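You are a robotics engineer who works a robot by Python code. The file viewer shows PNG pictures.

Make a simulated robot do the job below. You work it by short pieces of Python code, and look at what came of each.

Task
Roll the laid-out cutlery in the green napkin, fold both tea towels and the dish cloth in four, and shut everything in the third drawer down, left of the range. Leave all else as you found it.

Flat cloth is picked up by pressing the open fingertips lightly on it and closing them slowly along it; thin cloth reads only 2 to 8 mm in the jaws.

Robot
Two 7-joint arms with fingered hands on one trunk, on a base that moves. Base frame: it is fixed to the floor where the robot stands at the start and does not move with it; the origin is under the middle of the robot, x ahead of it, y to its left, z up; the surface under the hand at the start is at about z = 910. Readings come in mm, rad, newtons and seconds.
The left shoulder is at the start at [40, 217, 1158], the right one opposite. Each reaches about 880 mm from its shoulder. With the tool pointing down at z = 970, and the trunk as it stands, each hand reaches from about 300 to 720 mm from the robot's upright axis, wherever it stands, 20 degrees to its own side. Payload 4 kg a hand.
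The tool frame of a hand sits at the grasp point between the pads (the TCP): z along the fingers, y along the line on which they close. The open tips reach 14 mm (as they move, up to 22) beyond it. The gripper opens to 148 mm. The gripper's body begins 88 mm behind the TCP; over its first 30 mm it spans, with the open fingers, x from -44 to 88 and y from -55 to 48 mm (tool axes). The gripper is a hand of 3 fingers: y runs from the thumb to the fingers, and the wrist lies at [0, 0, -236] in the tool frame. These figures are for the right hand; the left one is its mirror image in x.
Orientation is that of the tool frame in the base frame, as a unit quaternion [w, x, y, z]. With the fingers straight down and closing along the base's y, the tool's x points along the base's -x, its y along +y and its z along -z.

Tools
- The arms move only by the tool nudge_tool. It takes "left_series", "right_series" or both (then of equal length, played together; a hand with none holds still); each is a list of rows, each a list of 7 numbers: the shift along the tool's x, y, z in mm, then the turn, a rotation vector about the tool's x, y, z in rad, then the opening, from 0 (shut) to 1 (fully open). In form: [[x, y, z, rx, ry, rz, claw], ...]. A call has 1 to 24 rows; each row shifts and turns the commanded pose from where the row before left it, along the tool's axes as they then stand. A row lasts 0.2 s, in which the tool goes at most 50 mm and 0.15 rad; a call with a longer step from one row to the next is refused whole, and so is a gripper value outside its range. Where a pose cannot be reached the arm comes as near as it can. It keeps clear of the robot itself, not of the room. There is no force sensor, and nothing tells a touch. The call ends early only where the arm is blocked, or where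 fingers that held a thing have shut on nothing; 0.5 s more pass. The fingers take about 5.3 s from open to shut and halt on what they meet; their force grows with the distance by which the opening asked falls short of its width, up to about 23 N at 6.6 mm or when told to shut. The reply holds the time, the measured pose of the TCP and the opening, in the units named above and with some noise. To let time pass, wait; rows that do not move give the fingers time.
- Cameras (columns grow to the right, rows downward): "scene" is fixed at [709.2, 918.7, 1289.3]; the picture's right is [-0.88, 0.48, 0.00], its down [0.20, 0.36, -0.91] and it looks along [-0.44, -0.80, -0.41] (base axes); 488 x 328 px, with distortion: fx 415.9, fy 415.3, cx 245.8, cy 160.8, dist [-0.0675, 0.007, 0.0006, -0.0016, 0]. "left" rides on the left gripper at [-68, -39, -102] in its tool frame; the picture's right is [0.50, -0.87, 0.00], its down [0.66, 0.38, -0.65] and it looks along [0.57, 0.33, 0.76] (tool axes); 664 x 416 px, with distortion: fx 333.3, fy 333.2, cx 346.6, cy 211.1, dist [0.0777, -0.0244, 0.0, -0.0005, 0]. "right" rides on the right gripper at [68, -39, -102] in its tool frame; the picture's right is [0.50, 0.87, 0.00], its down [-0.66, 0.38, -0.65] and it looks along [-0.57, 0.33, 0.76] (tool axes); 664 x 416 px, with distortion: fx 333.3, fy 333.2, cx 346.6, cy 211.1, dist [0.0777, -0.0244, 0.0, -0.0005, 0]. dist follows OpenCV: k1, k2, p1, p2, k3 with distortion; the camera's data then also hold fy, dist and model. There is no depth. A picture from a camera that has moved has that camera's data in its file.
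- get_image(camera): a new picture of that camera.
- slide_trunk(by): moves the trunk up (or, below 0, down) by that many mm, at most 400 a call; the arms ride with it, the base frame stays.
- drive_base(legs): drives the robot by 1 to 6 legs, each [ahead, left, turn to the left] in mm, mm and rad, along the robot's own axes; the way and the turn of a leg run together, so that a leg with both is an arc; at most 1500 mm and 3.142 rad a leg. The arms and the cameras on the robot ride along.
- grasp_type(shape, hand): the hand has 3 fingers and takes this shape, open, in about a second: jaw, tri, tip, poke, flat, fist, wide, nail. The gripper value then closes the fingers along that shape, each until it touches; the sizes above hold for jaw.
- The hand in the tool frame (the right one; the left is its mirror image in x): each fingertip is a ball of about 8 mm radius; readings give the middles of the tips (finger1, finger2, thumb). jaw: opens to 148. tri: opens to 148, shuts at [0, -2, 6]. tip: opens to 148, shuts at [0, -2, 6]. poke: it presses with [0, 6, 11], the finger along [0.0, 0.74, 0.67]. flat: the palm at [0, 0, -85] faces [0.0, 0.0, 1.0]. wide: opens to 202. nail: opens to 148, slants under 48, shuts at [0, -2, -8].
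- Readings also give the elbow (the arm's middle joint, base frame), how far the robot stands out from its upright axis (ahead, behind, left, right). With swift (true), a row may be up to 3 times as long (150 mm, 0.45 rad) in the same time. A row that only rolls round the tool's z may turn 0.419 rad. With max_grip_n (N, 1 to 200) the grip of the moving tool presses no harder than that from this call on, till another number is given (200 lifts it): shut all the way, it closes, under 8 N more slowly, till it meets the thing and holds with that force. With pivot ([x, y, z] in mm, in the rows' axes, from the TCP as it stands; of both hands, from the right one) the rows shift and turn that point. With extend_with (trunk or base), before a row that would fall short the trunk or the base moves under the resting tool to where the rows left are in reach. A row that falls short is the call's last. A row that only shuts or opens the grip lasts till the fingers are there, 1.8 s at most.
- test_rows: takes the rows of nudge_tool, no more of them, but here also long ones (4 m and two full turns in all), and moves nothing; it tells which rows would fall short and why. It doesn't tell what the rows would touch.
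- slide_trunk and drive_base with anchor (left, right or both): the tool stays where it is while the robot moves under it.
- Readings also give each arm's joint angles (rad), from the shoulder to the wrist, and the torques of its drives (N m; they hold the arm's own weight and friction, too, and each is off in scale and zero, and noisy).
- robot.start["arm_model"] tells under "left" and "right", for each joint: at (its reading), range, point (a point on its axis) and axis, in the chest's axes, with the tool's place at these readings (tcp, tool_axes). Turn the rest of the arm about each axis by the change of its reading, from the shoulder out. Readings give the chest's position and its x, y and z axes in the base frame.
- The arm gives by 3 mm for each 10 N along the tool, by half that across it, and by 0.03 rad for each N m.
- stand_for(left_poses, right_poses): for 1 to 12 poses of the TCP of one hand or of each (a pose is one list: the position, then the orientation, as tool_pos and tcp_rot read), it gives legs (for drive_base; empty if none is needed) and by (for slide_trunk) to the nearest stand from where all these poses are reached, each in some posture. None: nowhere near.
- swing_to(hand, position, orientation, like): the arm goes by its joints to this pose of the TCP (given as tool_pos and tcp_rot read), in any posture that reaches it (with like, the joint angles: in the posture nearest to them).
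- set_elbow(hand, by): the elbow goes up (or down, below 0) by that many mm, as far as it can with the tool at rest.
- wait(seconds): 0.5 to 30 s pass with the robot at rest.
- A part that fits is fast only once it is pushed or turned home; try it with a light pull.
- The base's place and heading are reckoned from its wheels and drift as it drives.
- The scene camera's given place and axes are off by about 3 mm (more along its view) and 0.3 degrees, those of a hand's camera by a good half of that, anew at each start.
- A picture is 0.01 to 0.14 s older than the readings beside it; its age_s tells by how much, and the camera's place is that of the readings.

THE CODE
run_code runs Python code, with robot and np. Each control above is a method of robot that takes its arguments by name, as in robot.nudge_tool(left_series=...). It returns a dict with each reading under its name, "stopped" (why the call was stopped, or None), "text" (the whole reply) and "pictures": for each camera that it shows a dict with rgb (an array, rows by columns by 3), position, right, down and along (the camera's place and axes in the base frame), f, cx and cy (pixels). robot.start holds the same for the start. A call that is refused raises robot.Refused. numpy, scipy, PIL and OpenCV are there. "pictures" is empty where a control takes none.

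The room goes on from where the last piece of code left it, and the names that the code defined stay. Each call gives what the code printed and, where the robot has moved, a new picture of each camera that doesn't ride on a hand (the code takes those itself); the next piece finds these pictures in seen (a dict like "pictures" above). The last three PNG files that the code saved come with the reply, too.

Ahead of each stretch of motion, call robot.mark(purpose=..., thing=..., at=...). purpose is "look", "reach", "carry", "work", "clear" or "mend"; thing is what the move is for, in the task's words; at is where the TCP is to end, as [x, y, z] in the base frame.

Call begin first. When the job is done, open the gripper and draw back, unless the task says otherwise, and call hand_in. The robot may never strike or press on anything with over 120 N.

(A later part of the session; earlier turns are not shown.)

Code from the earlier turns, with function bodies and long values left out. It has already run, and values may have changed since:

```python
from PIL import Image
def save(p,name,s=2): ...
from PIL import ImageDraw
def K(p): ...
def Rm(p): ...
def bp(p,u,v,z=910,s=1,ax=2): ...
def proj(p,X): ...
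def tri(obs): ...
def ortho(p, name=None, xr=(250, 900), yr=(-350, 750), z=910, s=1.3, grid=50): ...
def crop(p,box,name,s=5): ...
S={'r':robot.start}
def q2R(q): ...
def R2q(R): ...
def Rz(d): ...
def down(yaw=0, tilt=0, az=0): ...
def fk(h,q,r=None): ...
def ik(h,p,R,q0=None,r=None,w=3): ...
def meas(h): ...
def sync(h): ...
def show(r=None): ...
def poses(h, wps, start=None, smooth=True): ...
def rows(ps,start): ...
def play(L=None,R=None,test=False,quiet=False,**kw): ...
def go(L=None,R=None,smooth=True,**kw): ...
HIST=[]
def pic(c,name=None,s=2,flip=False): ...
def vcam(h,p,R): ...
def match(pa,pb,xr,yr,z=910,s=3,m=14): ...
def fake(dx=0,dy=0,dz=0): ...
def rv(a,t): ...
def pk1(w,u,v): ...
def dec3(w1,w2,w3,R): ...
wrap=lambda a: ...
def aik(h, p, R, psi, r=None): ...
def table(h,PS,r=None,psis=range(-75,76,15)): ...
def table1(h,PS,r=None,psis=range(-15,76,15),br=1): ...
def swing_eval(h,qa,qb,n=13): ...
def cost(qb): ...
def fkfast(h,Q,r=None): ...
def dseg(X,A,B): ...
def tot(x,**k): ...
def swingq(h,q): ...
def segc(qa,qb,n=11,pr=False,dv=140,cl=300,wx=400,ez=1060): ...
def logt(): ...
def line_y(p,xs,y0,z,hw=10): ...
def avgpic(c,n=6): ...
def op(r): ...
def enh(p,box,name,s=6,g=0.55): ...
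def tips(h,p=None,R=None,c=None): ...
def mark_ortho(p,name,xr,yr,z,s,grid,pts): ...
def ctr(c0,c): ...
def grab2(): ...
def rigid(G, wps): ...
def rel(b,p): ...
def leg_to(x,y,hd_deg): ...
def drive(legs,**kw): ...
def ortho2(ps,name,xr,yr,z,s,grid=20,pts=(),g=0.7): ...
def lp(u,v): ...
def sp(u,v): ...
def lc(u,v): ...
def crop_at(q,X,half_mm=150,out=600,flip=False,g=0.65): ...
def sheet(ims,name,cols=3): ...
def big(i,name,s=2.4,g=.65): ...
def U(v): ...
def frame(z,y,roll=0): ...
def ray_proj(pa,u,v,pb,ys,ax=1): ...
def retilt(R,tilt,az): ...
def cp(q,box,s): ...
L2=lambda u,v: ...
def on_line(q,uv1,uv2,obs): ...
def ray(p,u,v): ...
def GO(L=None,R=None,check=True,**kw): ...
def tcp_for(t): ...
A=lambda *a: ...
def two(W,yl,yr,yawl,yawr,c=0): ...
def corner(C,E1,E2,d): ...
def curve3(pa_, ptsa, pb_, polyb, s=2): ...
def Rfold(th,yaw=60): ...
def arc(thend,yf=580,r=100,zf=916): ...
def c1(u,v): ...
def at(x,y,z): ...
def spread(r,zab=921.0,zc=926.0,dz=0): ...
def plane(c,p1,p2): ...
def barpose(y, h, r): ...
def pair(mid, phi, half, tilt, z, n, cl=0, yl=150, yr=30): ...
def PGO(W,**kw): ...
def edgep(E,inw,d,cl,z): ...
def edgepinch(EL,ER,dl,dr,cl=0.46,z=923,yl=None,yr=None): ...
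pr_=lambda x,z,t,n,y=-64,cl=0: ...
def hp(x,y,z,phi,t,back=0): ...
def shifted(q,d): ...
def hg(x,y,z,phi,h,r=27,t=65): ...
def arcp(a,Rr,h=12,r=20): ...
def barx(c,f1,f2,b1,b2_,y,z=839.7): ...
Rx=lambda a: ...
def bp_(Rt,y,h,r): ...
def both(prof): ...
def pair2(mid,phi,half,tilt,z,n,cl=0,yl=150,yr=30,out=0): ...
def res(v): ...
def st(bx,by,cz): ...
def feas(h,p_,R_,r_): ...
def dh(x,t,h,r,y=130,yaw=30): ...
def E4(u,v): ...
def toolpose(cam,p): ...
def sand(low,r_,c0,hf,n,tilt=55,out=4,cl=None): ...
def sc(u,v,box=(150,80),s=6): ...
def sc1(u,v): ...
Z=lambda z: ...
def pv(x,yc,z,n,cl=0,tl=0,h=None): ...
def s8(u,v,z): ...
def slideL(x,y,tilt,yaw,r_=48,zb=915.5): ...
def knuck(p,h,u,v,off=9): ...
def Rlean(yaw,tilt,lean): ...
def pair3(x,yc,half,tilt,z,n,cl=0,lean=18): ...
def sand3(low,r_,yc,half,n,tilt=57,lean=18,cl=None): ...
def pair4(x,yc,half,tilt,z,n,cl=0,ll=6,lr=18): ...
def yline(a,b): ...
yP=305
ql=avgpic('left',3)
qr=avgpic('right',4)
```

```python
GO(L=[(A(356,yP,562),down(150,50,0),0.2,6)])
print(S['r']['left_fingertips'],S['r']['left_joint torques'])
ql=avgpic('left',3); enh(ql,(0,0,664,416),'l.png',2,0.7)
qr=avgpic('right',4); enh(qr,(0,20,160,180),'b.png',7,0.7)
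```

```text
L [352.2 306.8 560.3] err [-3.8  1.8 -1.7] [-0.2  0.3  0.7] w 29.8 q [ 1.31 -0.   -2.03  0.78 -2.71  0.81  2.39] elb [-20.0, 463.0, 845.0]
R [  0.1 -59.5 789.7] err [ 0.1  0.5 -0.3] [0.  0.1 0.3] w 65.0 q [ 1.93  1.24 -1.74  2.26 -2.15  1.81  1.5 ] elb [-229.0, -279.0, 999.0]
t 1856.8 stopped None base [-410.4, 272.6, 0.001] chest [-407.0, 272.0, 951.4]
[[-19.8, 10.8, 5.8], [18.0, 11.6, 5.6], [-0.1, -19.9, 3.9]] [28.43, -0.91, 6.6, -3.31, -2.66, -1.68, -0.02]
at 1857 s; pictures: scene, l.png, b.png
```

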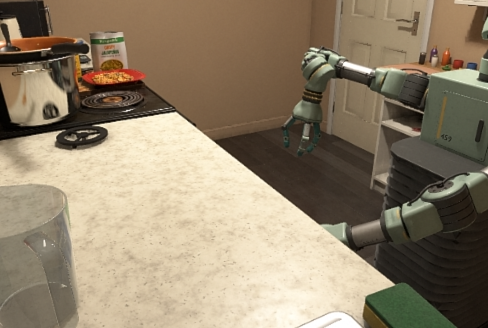

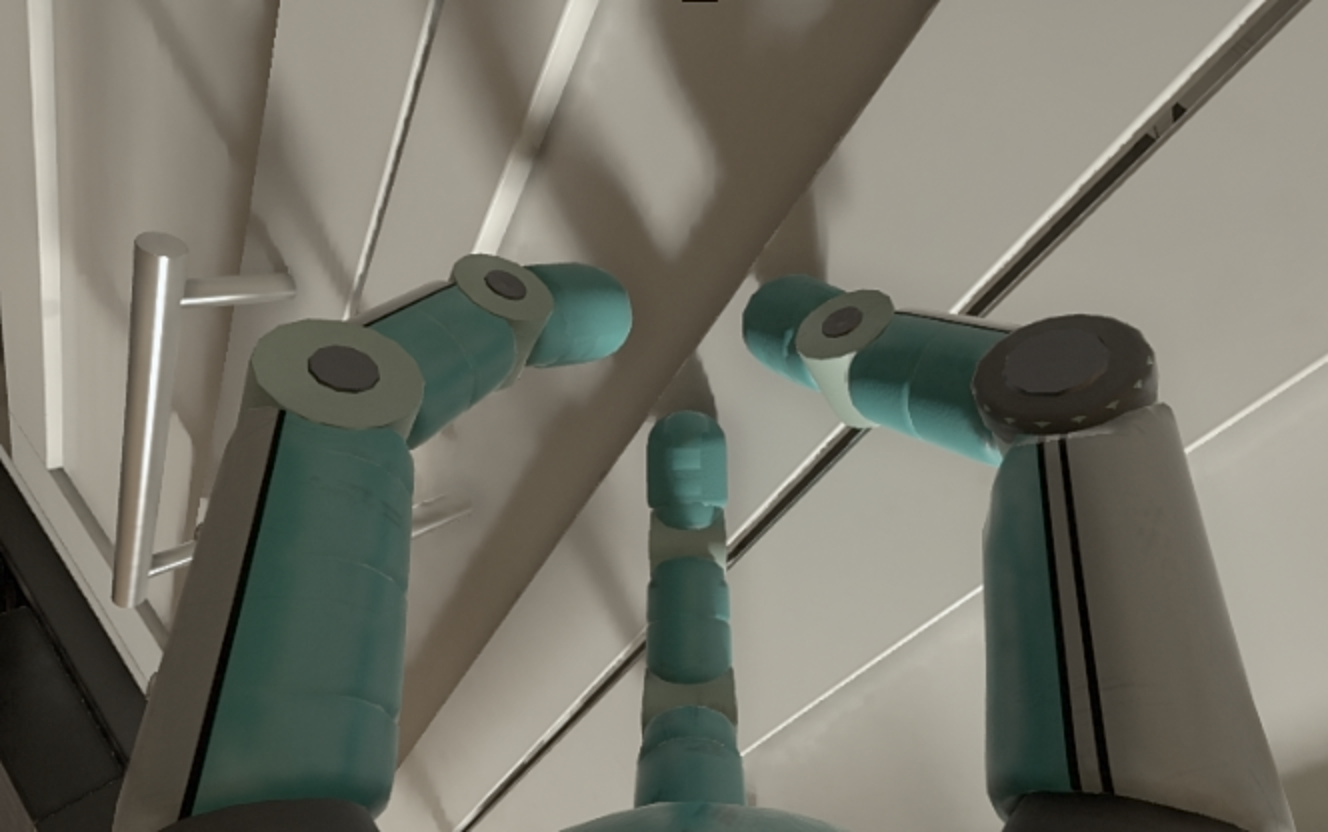

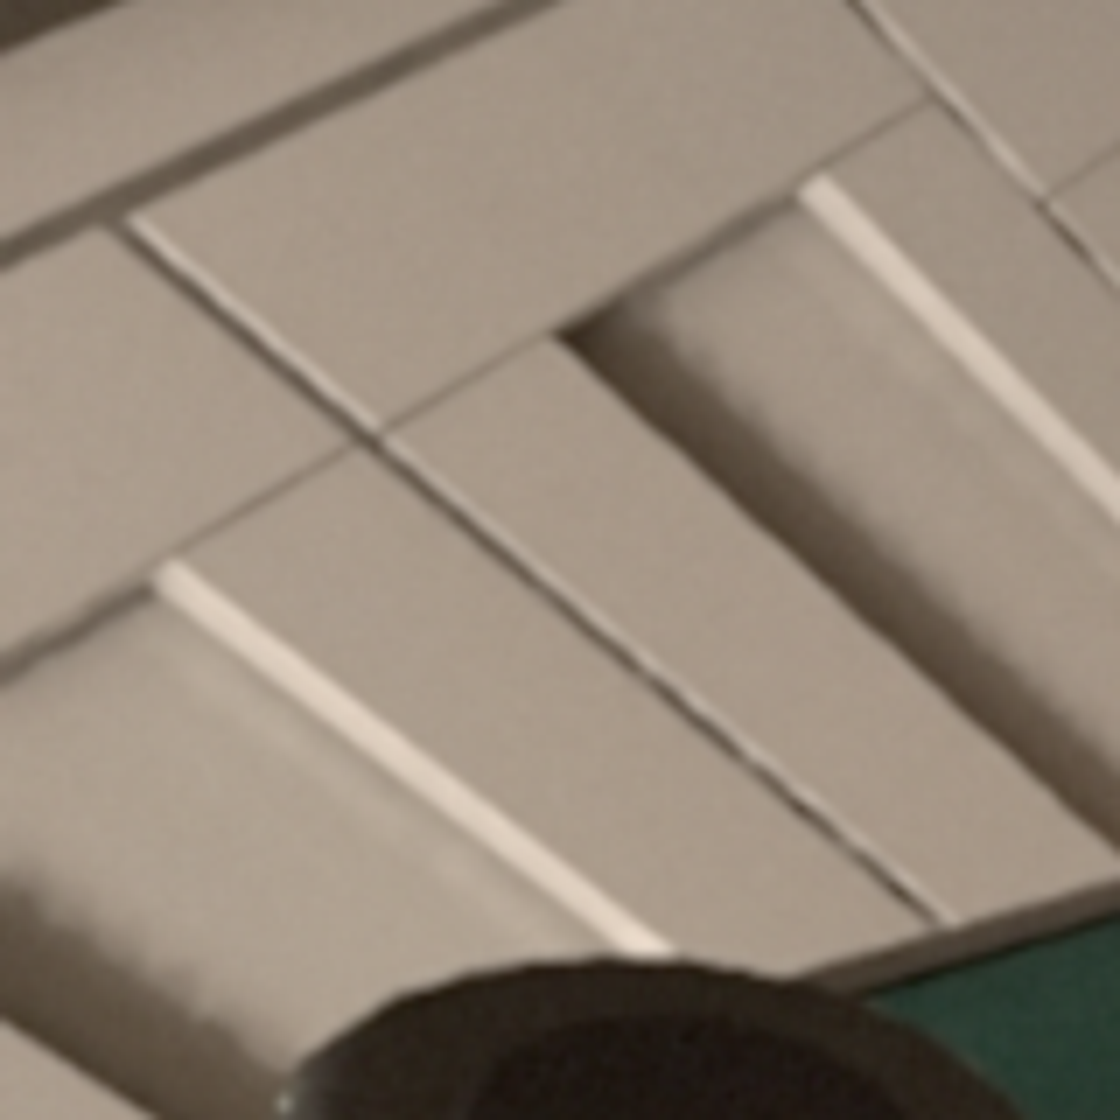

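```python
robot.mark(purpose='clear',thing='third drawer down, left of the range',at=[70,440,790])
GO(L=[(A(315,yP,572),down(150,48,0),0.28,3),(A(190,370,680),down(150,38,0),0.55,7),(A(70,440,790),down(150,28,0),0.8,7)],R=[(None,None,0.8,17)],max_grip_n=200)
q=avgpic('scene',3); save(q,'s.png')
ql=avgpic('left',3); enh(ql,(0,0,664,416),'l.png',2,0.7)
qr=avgpic('right',4); enh(qr,(0,0,664,416),'r.png',2,0.7)
q_start=robot.start['pictures']['scene']
Image.fromarray(np.concatenate([np.asarray(q_start['rgb']).astype(np.uint8),np.asarray(q['rgb']).clip(0,255).astype(np.uint8)],0)).resize((976,1312),Image.BICUBIC).save('s.png')
```

```text
L [ 71.2 440.3 789.8] err [ 1.2  0.3 -0.2] [-0.1 -0.  -0.1] w 116.4 q [ 2.1   0.68 -2.06  2.28 -2.27  1.42  2.29] elb [-102.0, 698.0, 1092.0]
R [  0.9 -59.7 789.3] err [ 0.9  0.3 -0.7] [-0.1  0.2  0.1] w 117.8 q [ 1.93  1.24 -1.75  2.26 -2.15  1.81  1.5 ] elb [-230.0, -279.0, 999.0]
t 1860.8 stopped None base [-410.1, 272.5, 0.001] chest [-405.5, 272.6, 952.2]
at 1861 s; pictures: scene, l.png, r.png, s.png
```

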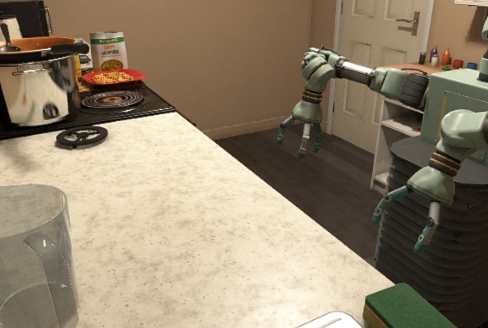

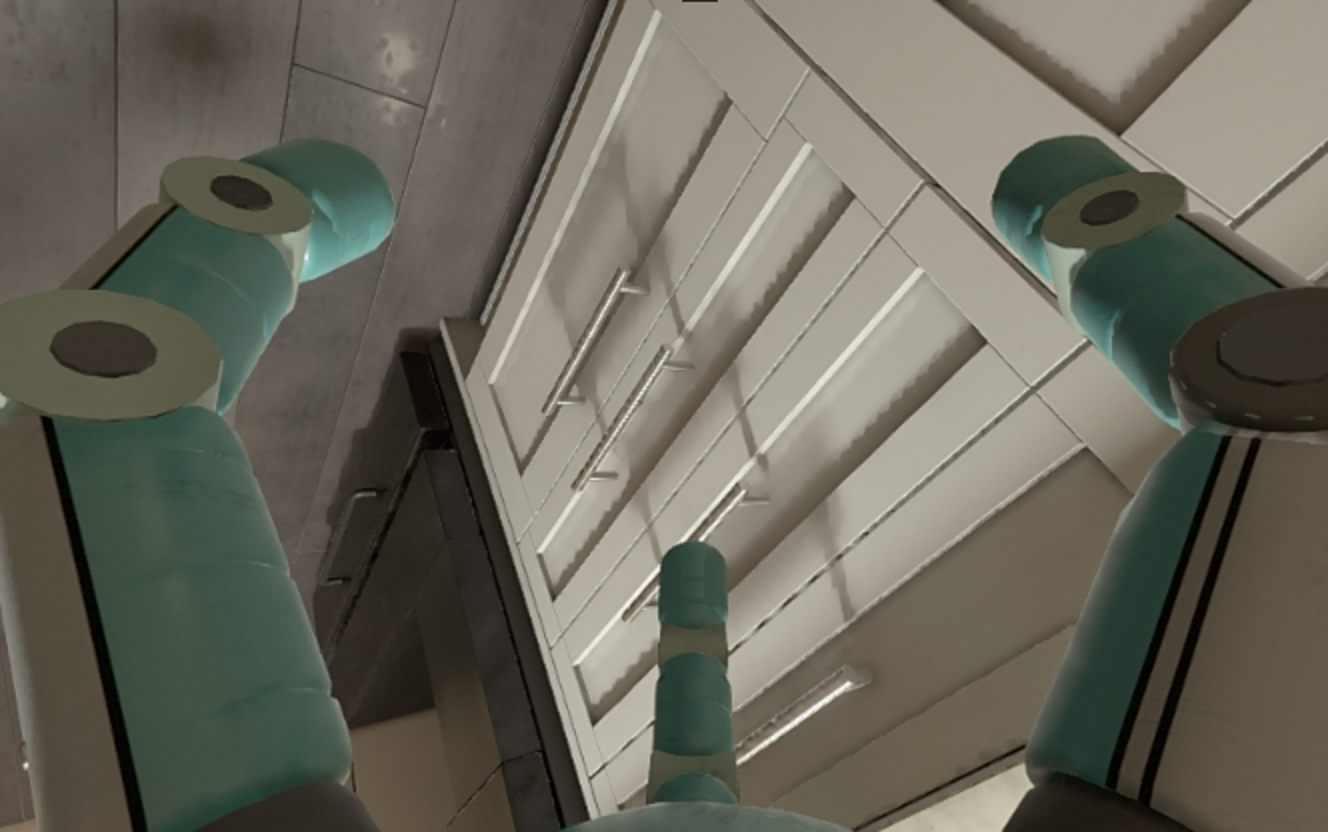

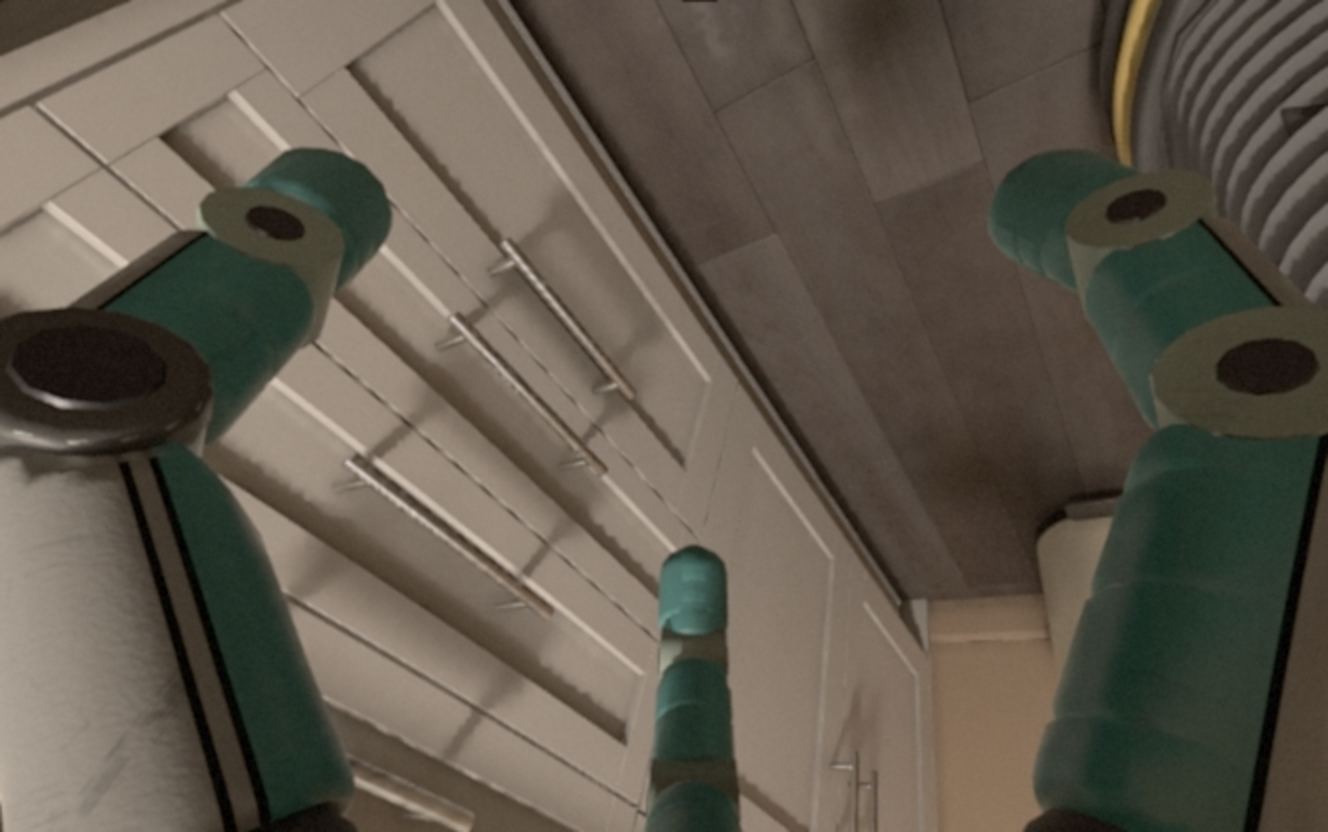

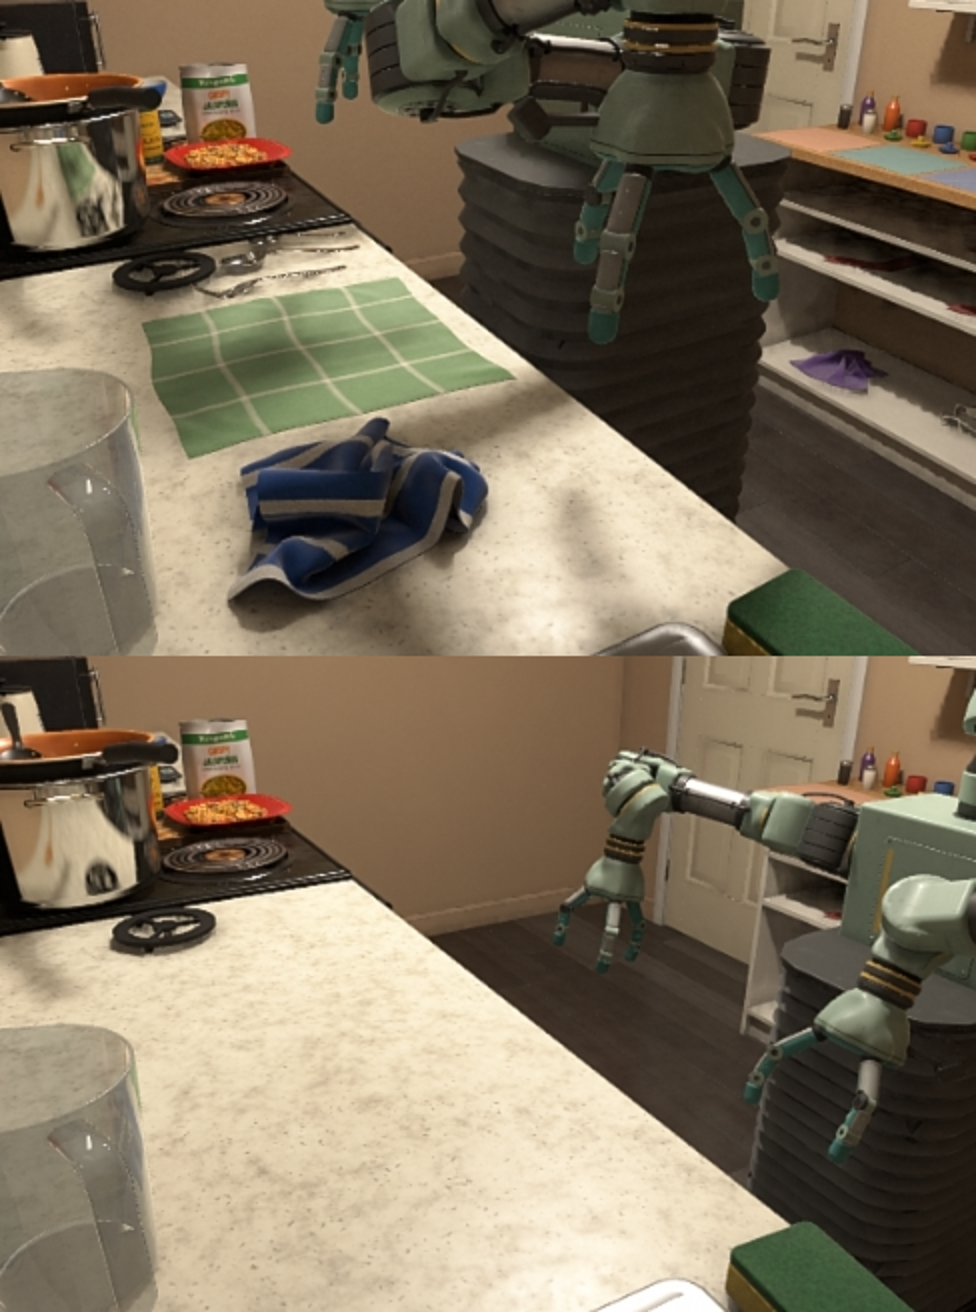

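```python
def find(cam,pos):
    best=None
    for i,(c,p) in enumerate(HIST):
        if c!=cam or i<860: continue
        d=np.linalg.norm(toolpose(c,p)[0]-A(*pos))
        if best is None or d<best[0]: best=(d,i)
    return best[1]
i1=find('left',(249,259,955)); i2=find('right',(227,-128,989)); i3=find('left',(314,259,921))
T,e=tri([(HIST[i1][1],910,732,2),(HIST[i2][1],115,750,2),(HIST[i3][1],864,766,2)]); print(i1,i2,i3,np.round(T),e)
out=[]
for i,(c,p) in enumerate(HIST[:798]):
    d=T-np.array(p['position'])
    if d@np.array(p['along'])<=0.55*np.linalg.norm(d): continue
    u,v=np.ravel(proj(p,T)); H,W=np.asarray(p['rgb']).shape[:2]
    if 15<u<W-15 and 15<v<H-15: out.append((i,c,round(u),round(v),round(np.linalg.norm(d))))
print(len(out),out[:12],out[-25:])
```

```text
864 887 866 [ 592.  -40. 1147.] [0.3, 0.1, 0.3]
303 [(3, 'scene', 76, 48, 977), (7, 'scene', 76, 48, 977), (9, 'scene', 76, 48, 977), (12, 'scene', 76, 48, 977), (14, 'scene', 76, 48, 977), (16, 'scene', 76, 48, 977), (19, 'scene', 76, 48, 977), (23, 'scene', 76, 48, 977), (26, 'scene', 76, 48, 977), (28, 'scene', 76, 48, 977), (35, 'scene', 76, 48, 977), (37, 'scene', 76, 48, 977)] [(729, 'scene', 76, 48, 977), (732, 'scene', 76, 48, 977), (733, 'scene', 76, 48, 977), (736, 'scene', 76, 48, 977), (737, 'scene', 76, 48, 977), (740, 'scene', 76, 48, 977), (742, 'scene', 76, 48, 977), (744, 'scene', 76, 48, 977), (747, 'scene', 76, 48, 977), (749, 'scene', 76, 48, 977), (751, 'scene', 76, 48, 977), (752, 'scene', 76, 48, 977), (767, 'scene', 76, 48, 977), (768, 'scene', 76, 48, 977), (771, 'scene', 76, 48, 977), (774, 'scene', 76, 48, 977), (777, 'scene', 76, 48, 977), (780, 'scene', 76, 48, 977), (783, 'scene', 76, 48, 977), (786, 'scene', 76, 48, 977), (787, 'scene', 76, 48, 977), (789, 'left', 360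, 343, 327), (791, 'scene', 76, 48, 977), (794, 'scene', 76, 48, 977), (797, 'scene', 76, 48, 977)]
at 1861 s; pictures: none, as the robot has not moved
```

```python
q=avgpic('scene',6)
def crop(p,box,s,g=0.6):
    a=np.asarray(p['rgb']).astype(float)[box[1]:box[3],box[0]:box[2]]/255
    return np.asarray(Image.fromarray(((a.clip(0,1)**g)*255).astype(np.uint8)).resize(((box[2]-box[0])*s,(box[3]-box[1])*s),Image.BICUBIC))
Image.fromarray(np.concatenate([np.concatenate([crop(HIST[3][1],(0,0,100,70),7),crop(HIST[783][1],(0,0,100,70),7)],1),np.concatenate([crop(HIST[797][1],(0,0,100,70),7),crop(q,(0,0,100,70),7)],1)],0)).save('s.png')
# hand-camera pictures that look at the pan from above its rim
C=A(740,-330,1170); out=[]
for i,(c,p) in enumerate(HIST):
    if c=='scene': continue
    d=C-np.array(p['position'])
    if d@np.array(p['along'])<=0.6*np.linalg.norm(d): continue
    u,v=np.ravel(proj(p,C))
    if 10<u<654 and 10<v<406: out.append((i,c,round(u),round(v),np.round(p['position']).tolist()))
print(len(out)); print(out[:60])
```

```text
63
[(188, 'left', 286, 314, [501.0, 518.0, 1066.0]), (190, 'left', 286, 314, [501.0, 518.0, 1066.0]), (192, 'left', 285, 314, [500.0, 518.0, 1066.0]), (194, 'left', 369, 229, [448.0, 357.0, 1026.0]), (196, 'left', 377, 252, [477.0, 304.0, 987.0]), (198, 'left', 459, 297, [414.0, 289.0, 1033.0]), (200, 'left', 459, 297, [414.0, 289.0, 1033.0]), (203, 'left', 394, 144, [464.0, 415.0, 1058.0]), (204, 'left', 394, 144, [464.0, 415.0, 1058.0]), (207, 'left', 423, 181, [489.0, 448.0, 1031.0]), (209, 'left', 423, 181, [489.0, 448.0, 1031.0]), (212, 'left', 423, 181, [489.0, 448.0, 1031.0]), (215, 'left', 363, 36, [382.0, 346.0, 1098.0]), (216, 'left', 363, 36, [382.0, 346.0, 1098.0]), (217, 'left', 364, 44, [400.0, 286.0, 1097.0]), (218,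 'left', 364, 45, [400.0, 286.0, 1096.0]), (220, 'left', 392, 22, [381.0, 325.0, 1157.0]), (223, 'left', 314, 140, [362.0, 310.0, 1126.0]), (226, 'left', 200, 190, [340.0, 541.0, 1024.0]), (231, 'left', 200, 190, [340.0, 541.0, 1024.0]), (234, 'left', 200, 189, [340.0, 541.0, 1024.0]), (239, 'left', 191, 188, [329.0, 608.0, 1001.0]), (242, 'left', 191, 188, [329.0, 608.0, 1001.0]), (247, 'left', 191, 185, [324.0, 637.0, 1003.0]), (250, 'left', 193, 181, [320.0, 655.0, 1012.0]), (253, 'left', 195, 177, [317.0, 676.0, 1021.0]), (258, 'left', 195, 177, [317.0, 676.0, 1021.0]), (263, 'left', 177, 189, [452.0, 369.0, 1027.0]), (272, 'left', 209, 198, [397.0, 356.0, 1053.0]), (279, 'left', 203, 213, [367.0, 384.0, 1014.0]), (282, 'left', 204, 212, [352.0, 413.0, 1010.0]), (285, 'left', 180, 314, [319.0, 329.0, 1021.0]), (292, 'left', 159, 354, [340.0, 284.0, 1135.0]), (293, 'left', 159, 354, [340.0, 284.0, 1135.0]), (307, 'left', 76, 359, [486.0, 368.0, 1014.0]), (309, 'left', 76, 359, [486.0, 368.0, 1014.0]), (311, 'left', 161, 285, [476.0, 368.0, 1057.0]), (313, 'left', 161, 285, [476.0, 368.0, 1057.0]), (316, 'left', 161, 285, [476.0, 369.0, 1057.0]), (317, 'left', 160, 285, [476.0, 369.0, 1057.0]), (319, 'left', 161, 285, [476.0, 369.0, 1057.0]), (322, 'left', 161, 285, [476.0, 369.0, 1057.0]), (324, 'left', 161, 285, [476.0, 369.0, 1057.0]), (326, 'left', 161, 285, [476.0, 369.0, 1057.0]), (328, 'left', 161, 285, [476.0, 369.0, 1057.0]), (330, 'left', 161, 285, [476.0, 369.0, 1057.0]), (332, 'left', 160, 285, [476.0, 369.0, 1057.0]), (334, 'left', 161, 285, [476.0, 368.0, 1057.0]), (344, 'left', 83, 387, [455.0, 376.0, 1076.0]), (701, 'left', 401, 325, [538.0, 640.0, 1038.0]), (704, 'left', 395, 272, [534.0, 712.0, 964.0]), (716, 'left', 578, 14, [610.0, 856.0, 924.0]), (718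, 'left', 577, 13, [610.0, 832.0, 898.0]), (766, 'right', 181, 372, [169.0, -685.0, 1233.0]), (789, 'left', 226, 358, [312.0, 88.0, 1036.0]), (864, 'left', 397, 384, [146.0, 327.0, 992.0]), (866, 'left', 370, 384, [208.0, 329.0, 944.0]), (868, 'left', 369, 385, [212.0, 329.0, 944.0]), (881, 'left', 448, 331, [144.0, 111.0, 979.0]), (883, 'left', 443, 351, [214.0, 106.0, 945.0])]
at 1861 s; pictures: s.png
```

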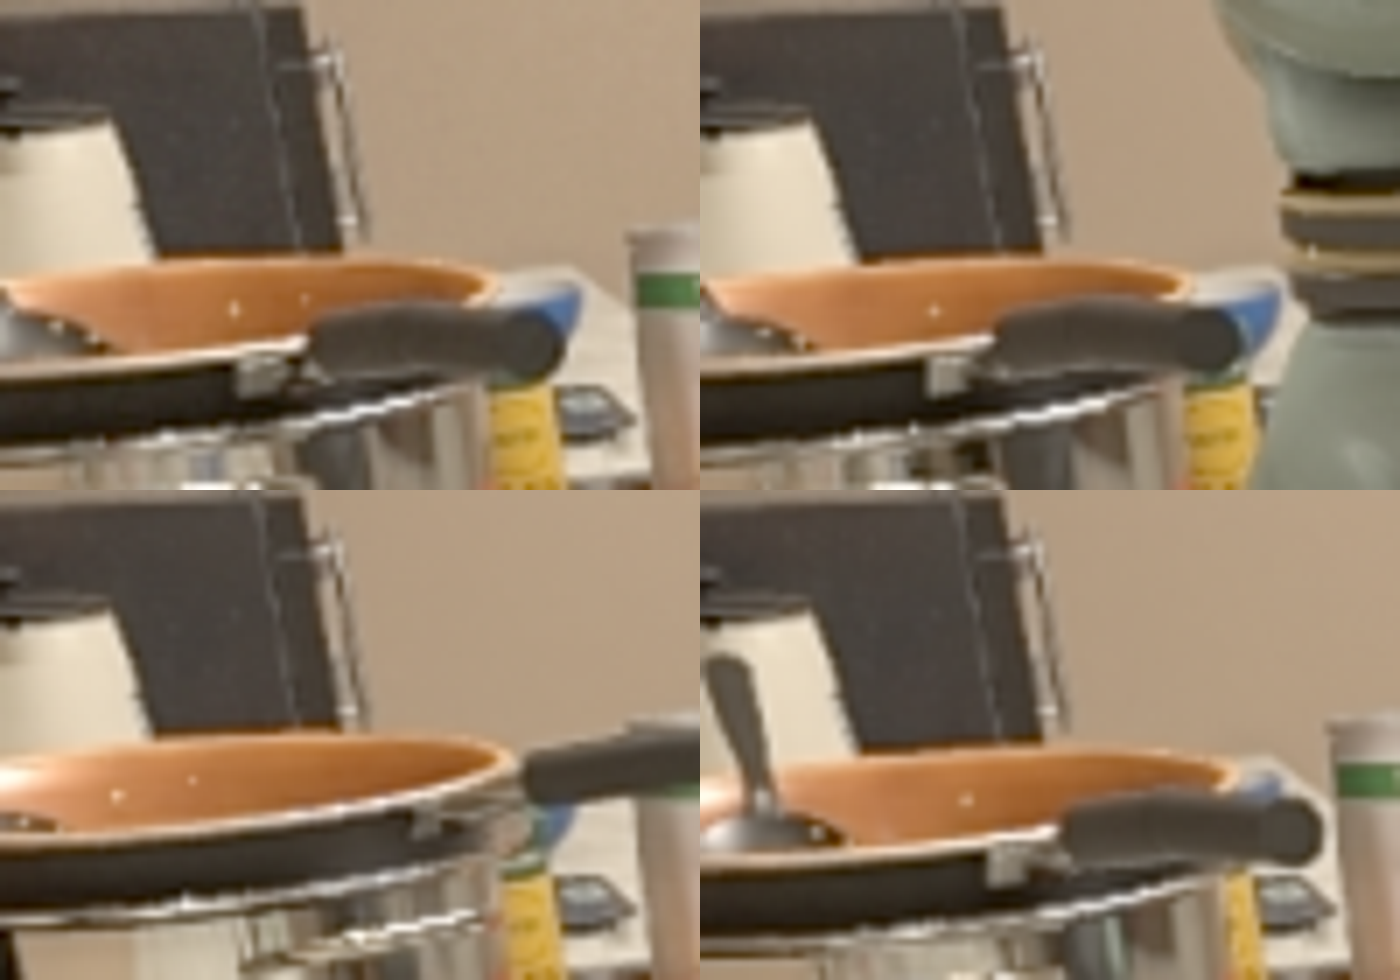

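```python
def look_at(p,C,span=420,n=460,g=0.6):
    o=np.array(p['position']); f=(C-o); D=np.linalg.norm(f); f/=D
    rt=np.cross(f,A(0,0,1)); rt/=np.linalg.norm(rt); dn=np.cross(f,rt)
    a=np.linspace(-span/2,span/2,n); G=C+a[None,:,None]*rt+a[:,None,None]*dn
    uv=np.asarray(proj(p,G.reshape(-1,3))).reshape(n,n,2).astype(np.float32)
    import cv2
    im=cv2.remap((((np.asarray(p['rgb'])/255.).clip(0,1)**g)*255).astype(np.uint8),uv[...,0],uv[...,1],cv2.INTER_CUBIC)
    return im,(C,rt,dn,span,n)
C=A(760,-340,1150); ims=[];LK={}
ids=[188,194,196,223,292,766,789,704,864,881,883,887]
for i in ids:
    im,LK[i]=look_at(HIST[i][1],C); I=Image.fromarray(im); ImageDraw.Draw(I).text((5,5),str(i),fill=(255,255,0)); ims.append(np.asarray(I))
Image.fromarray(np.concatenate([np.concatenate(ims[k:k+4],1) for k in (0,4,8)],0)).save('s.png')
```

```text
at 1861 s; pictures: s.png
```

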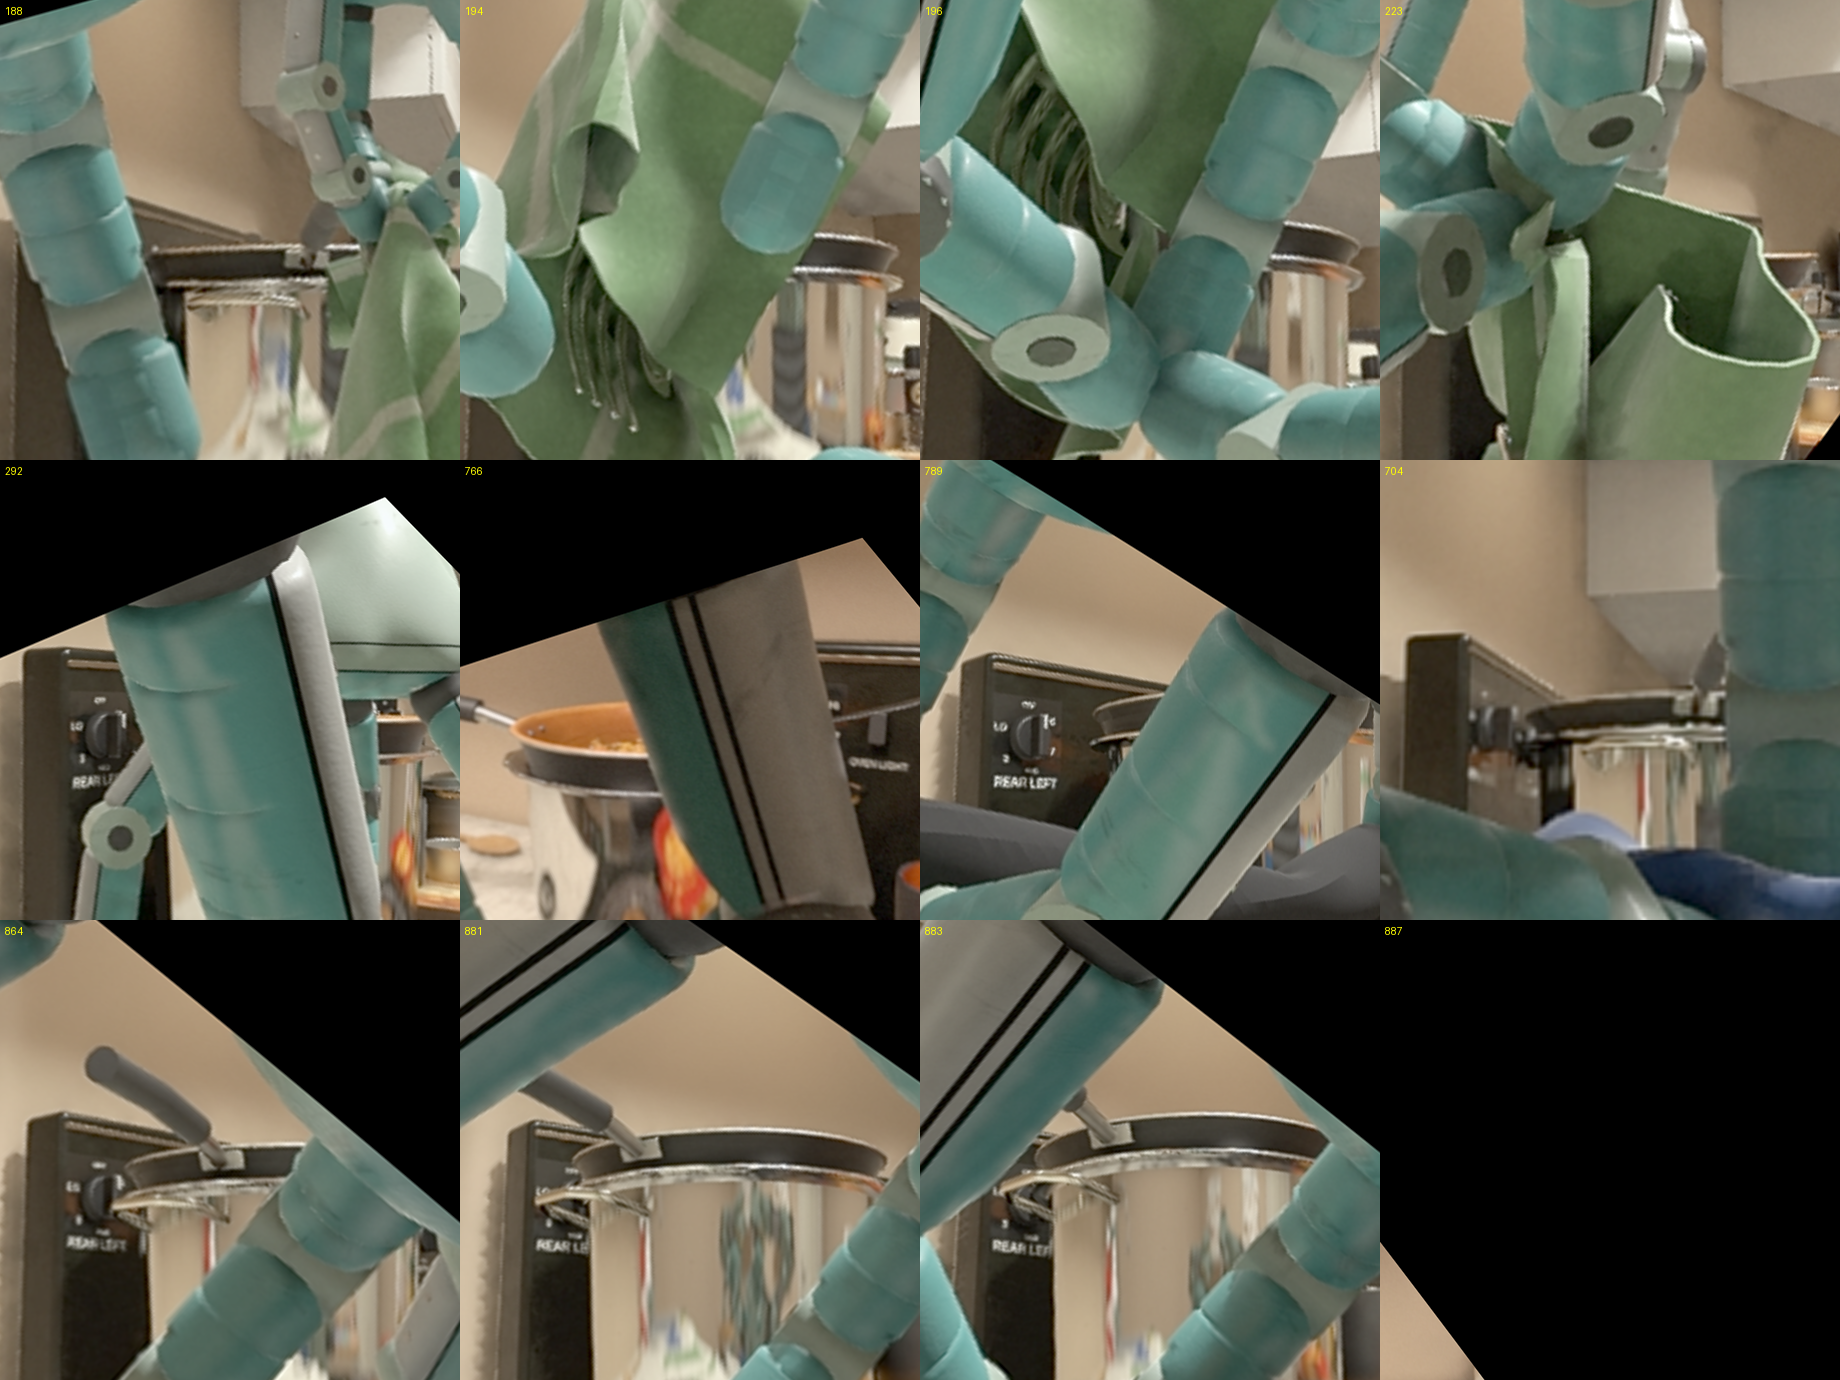

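Request:
hand_in()

```text
Handed in.
```

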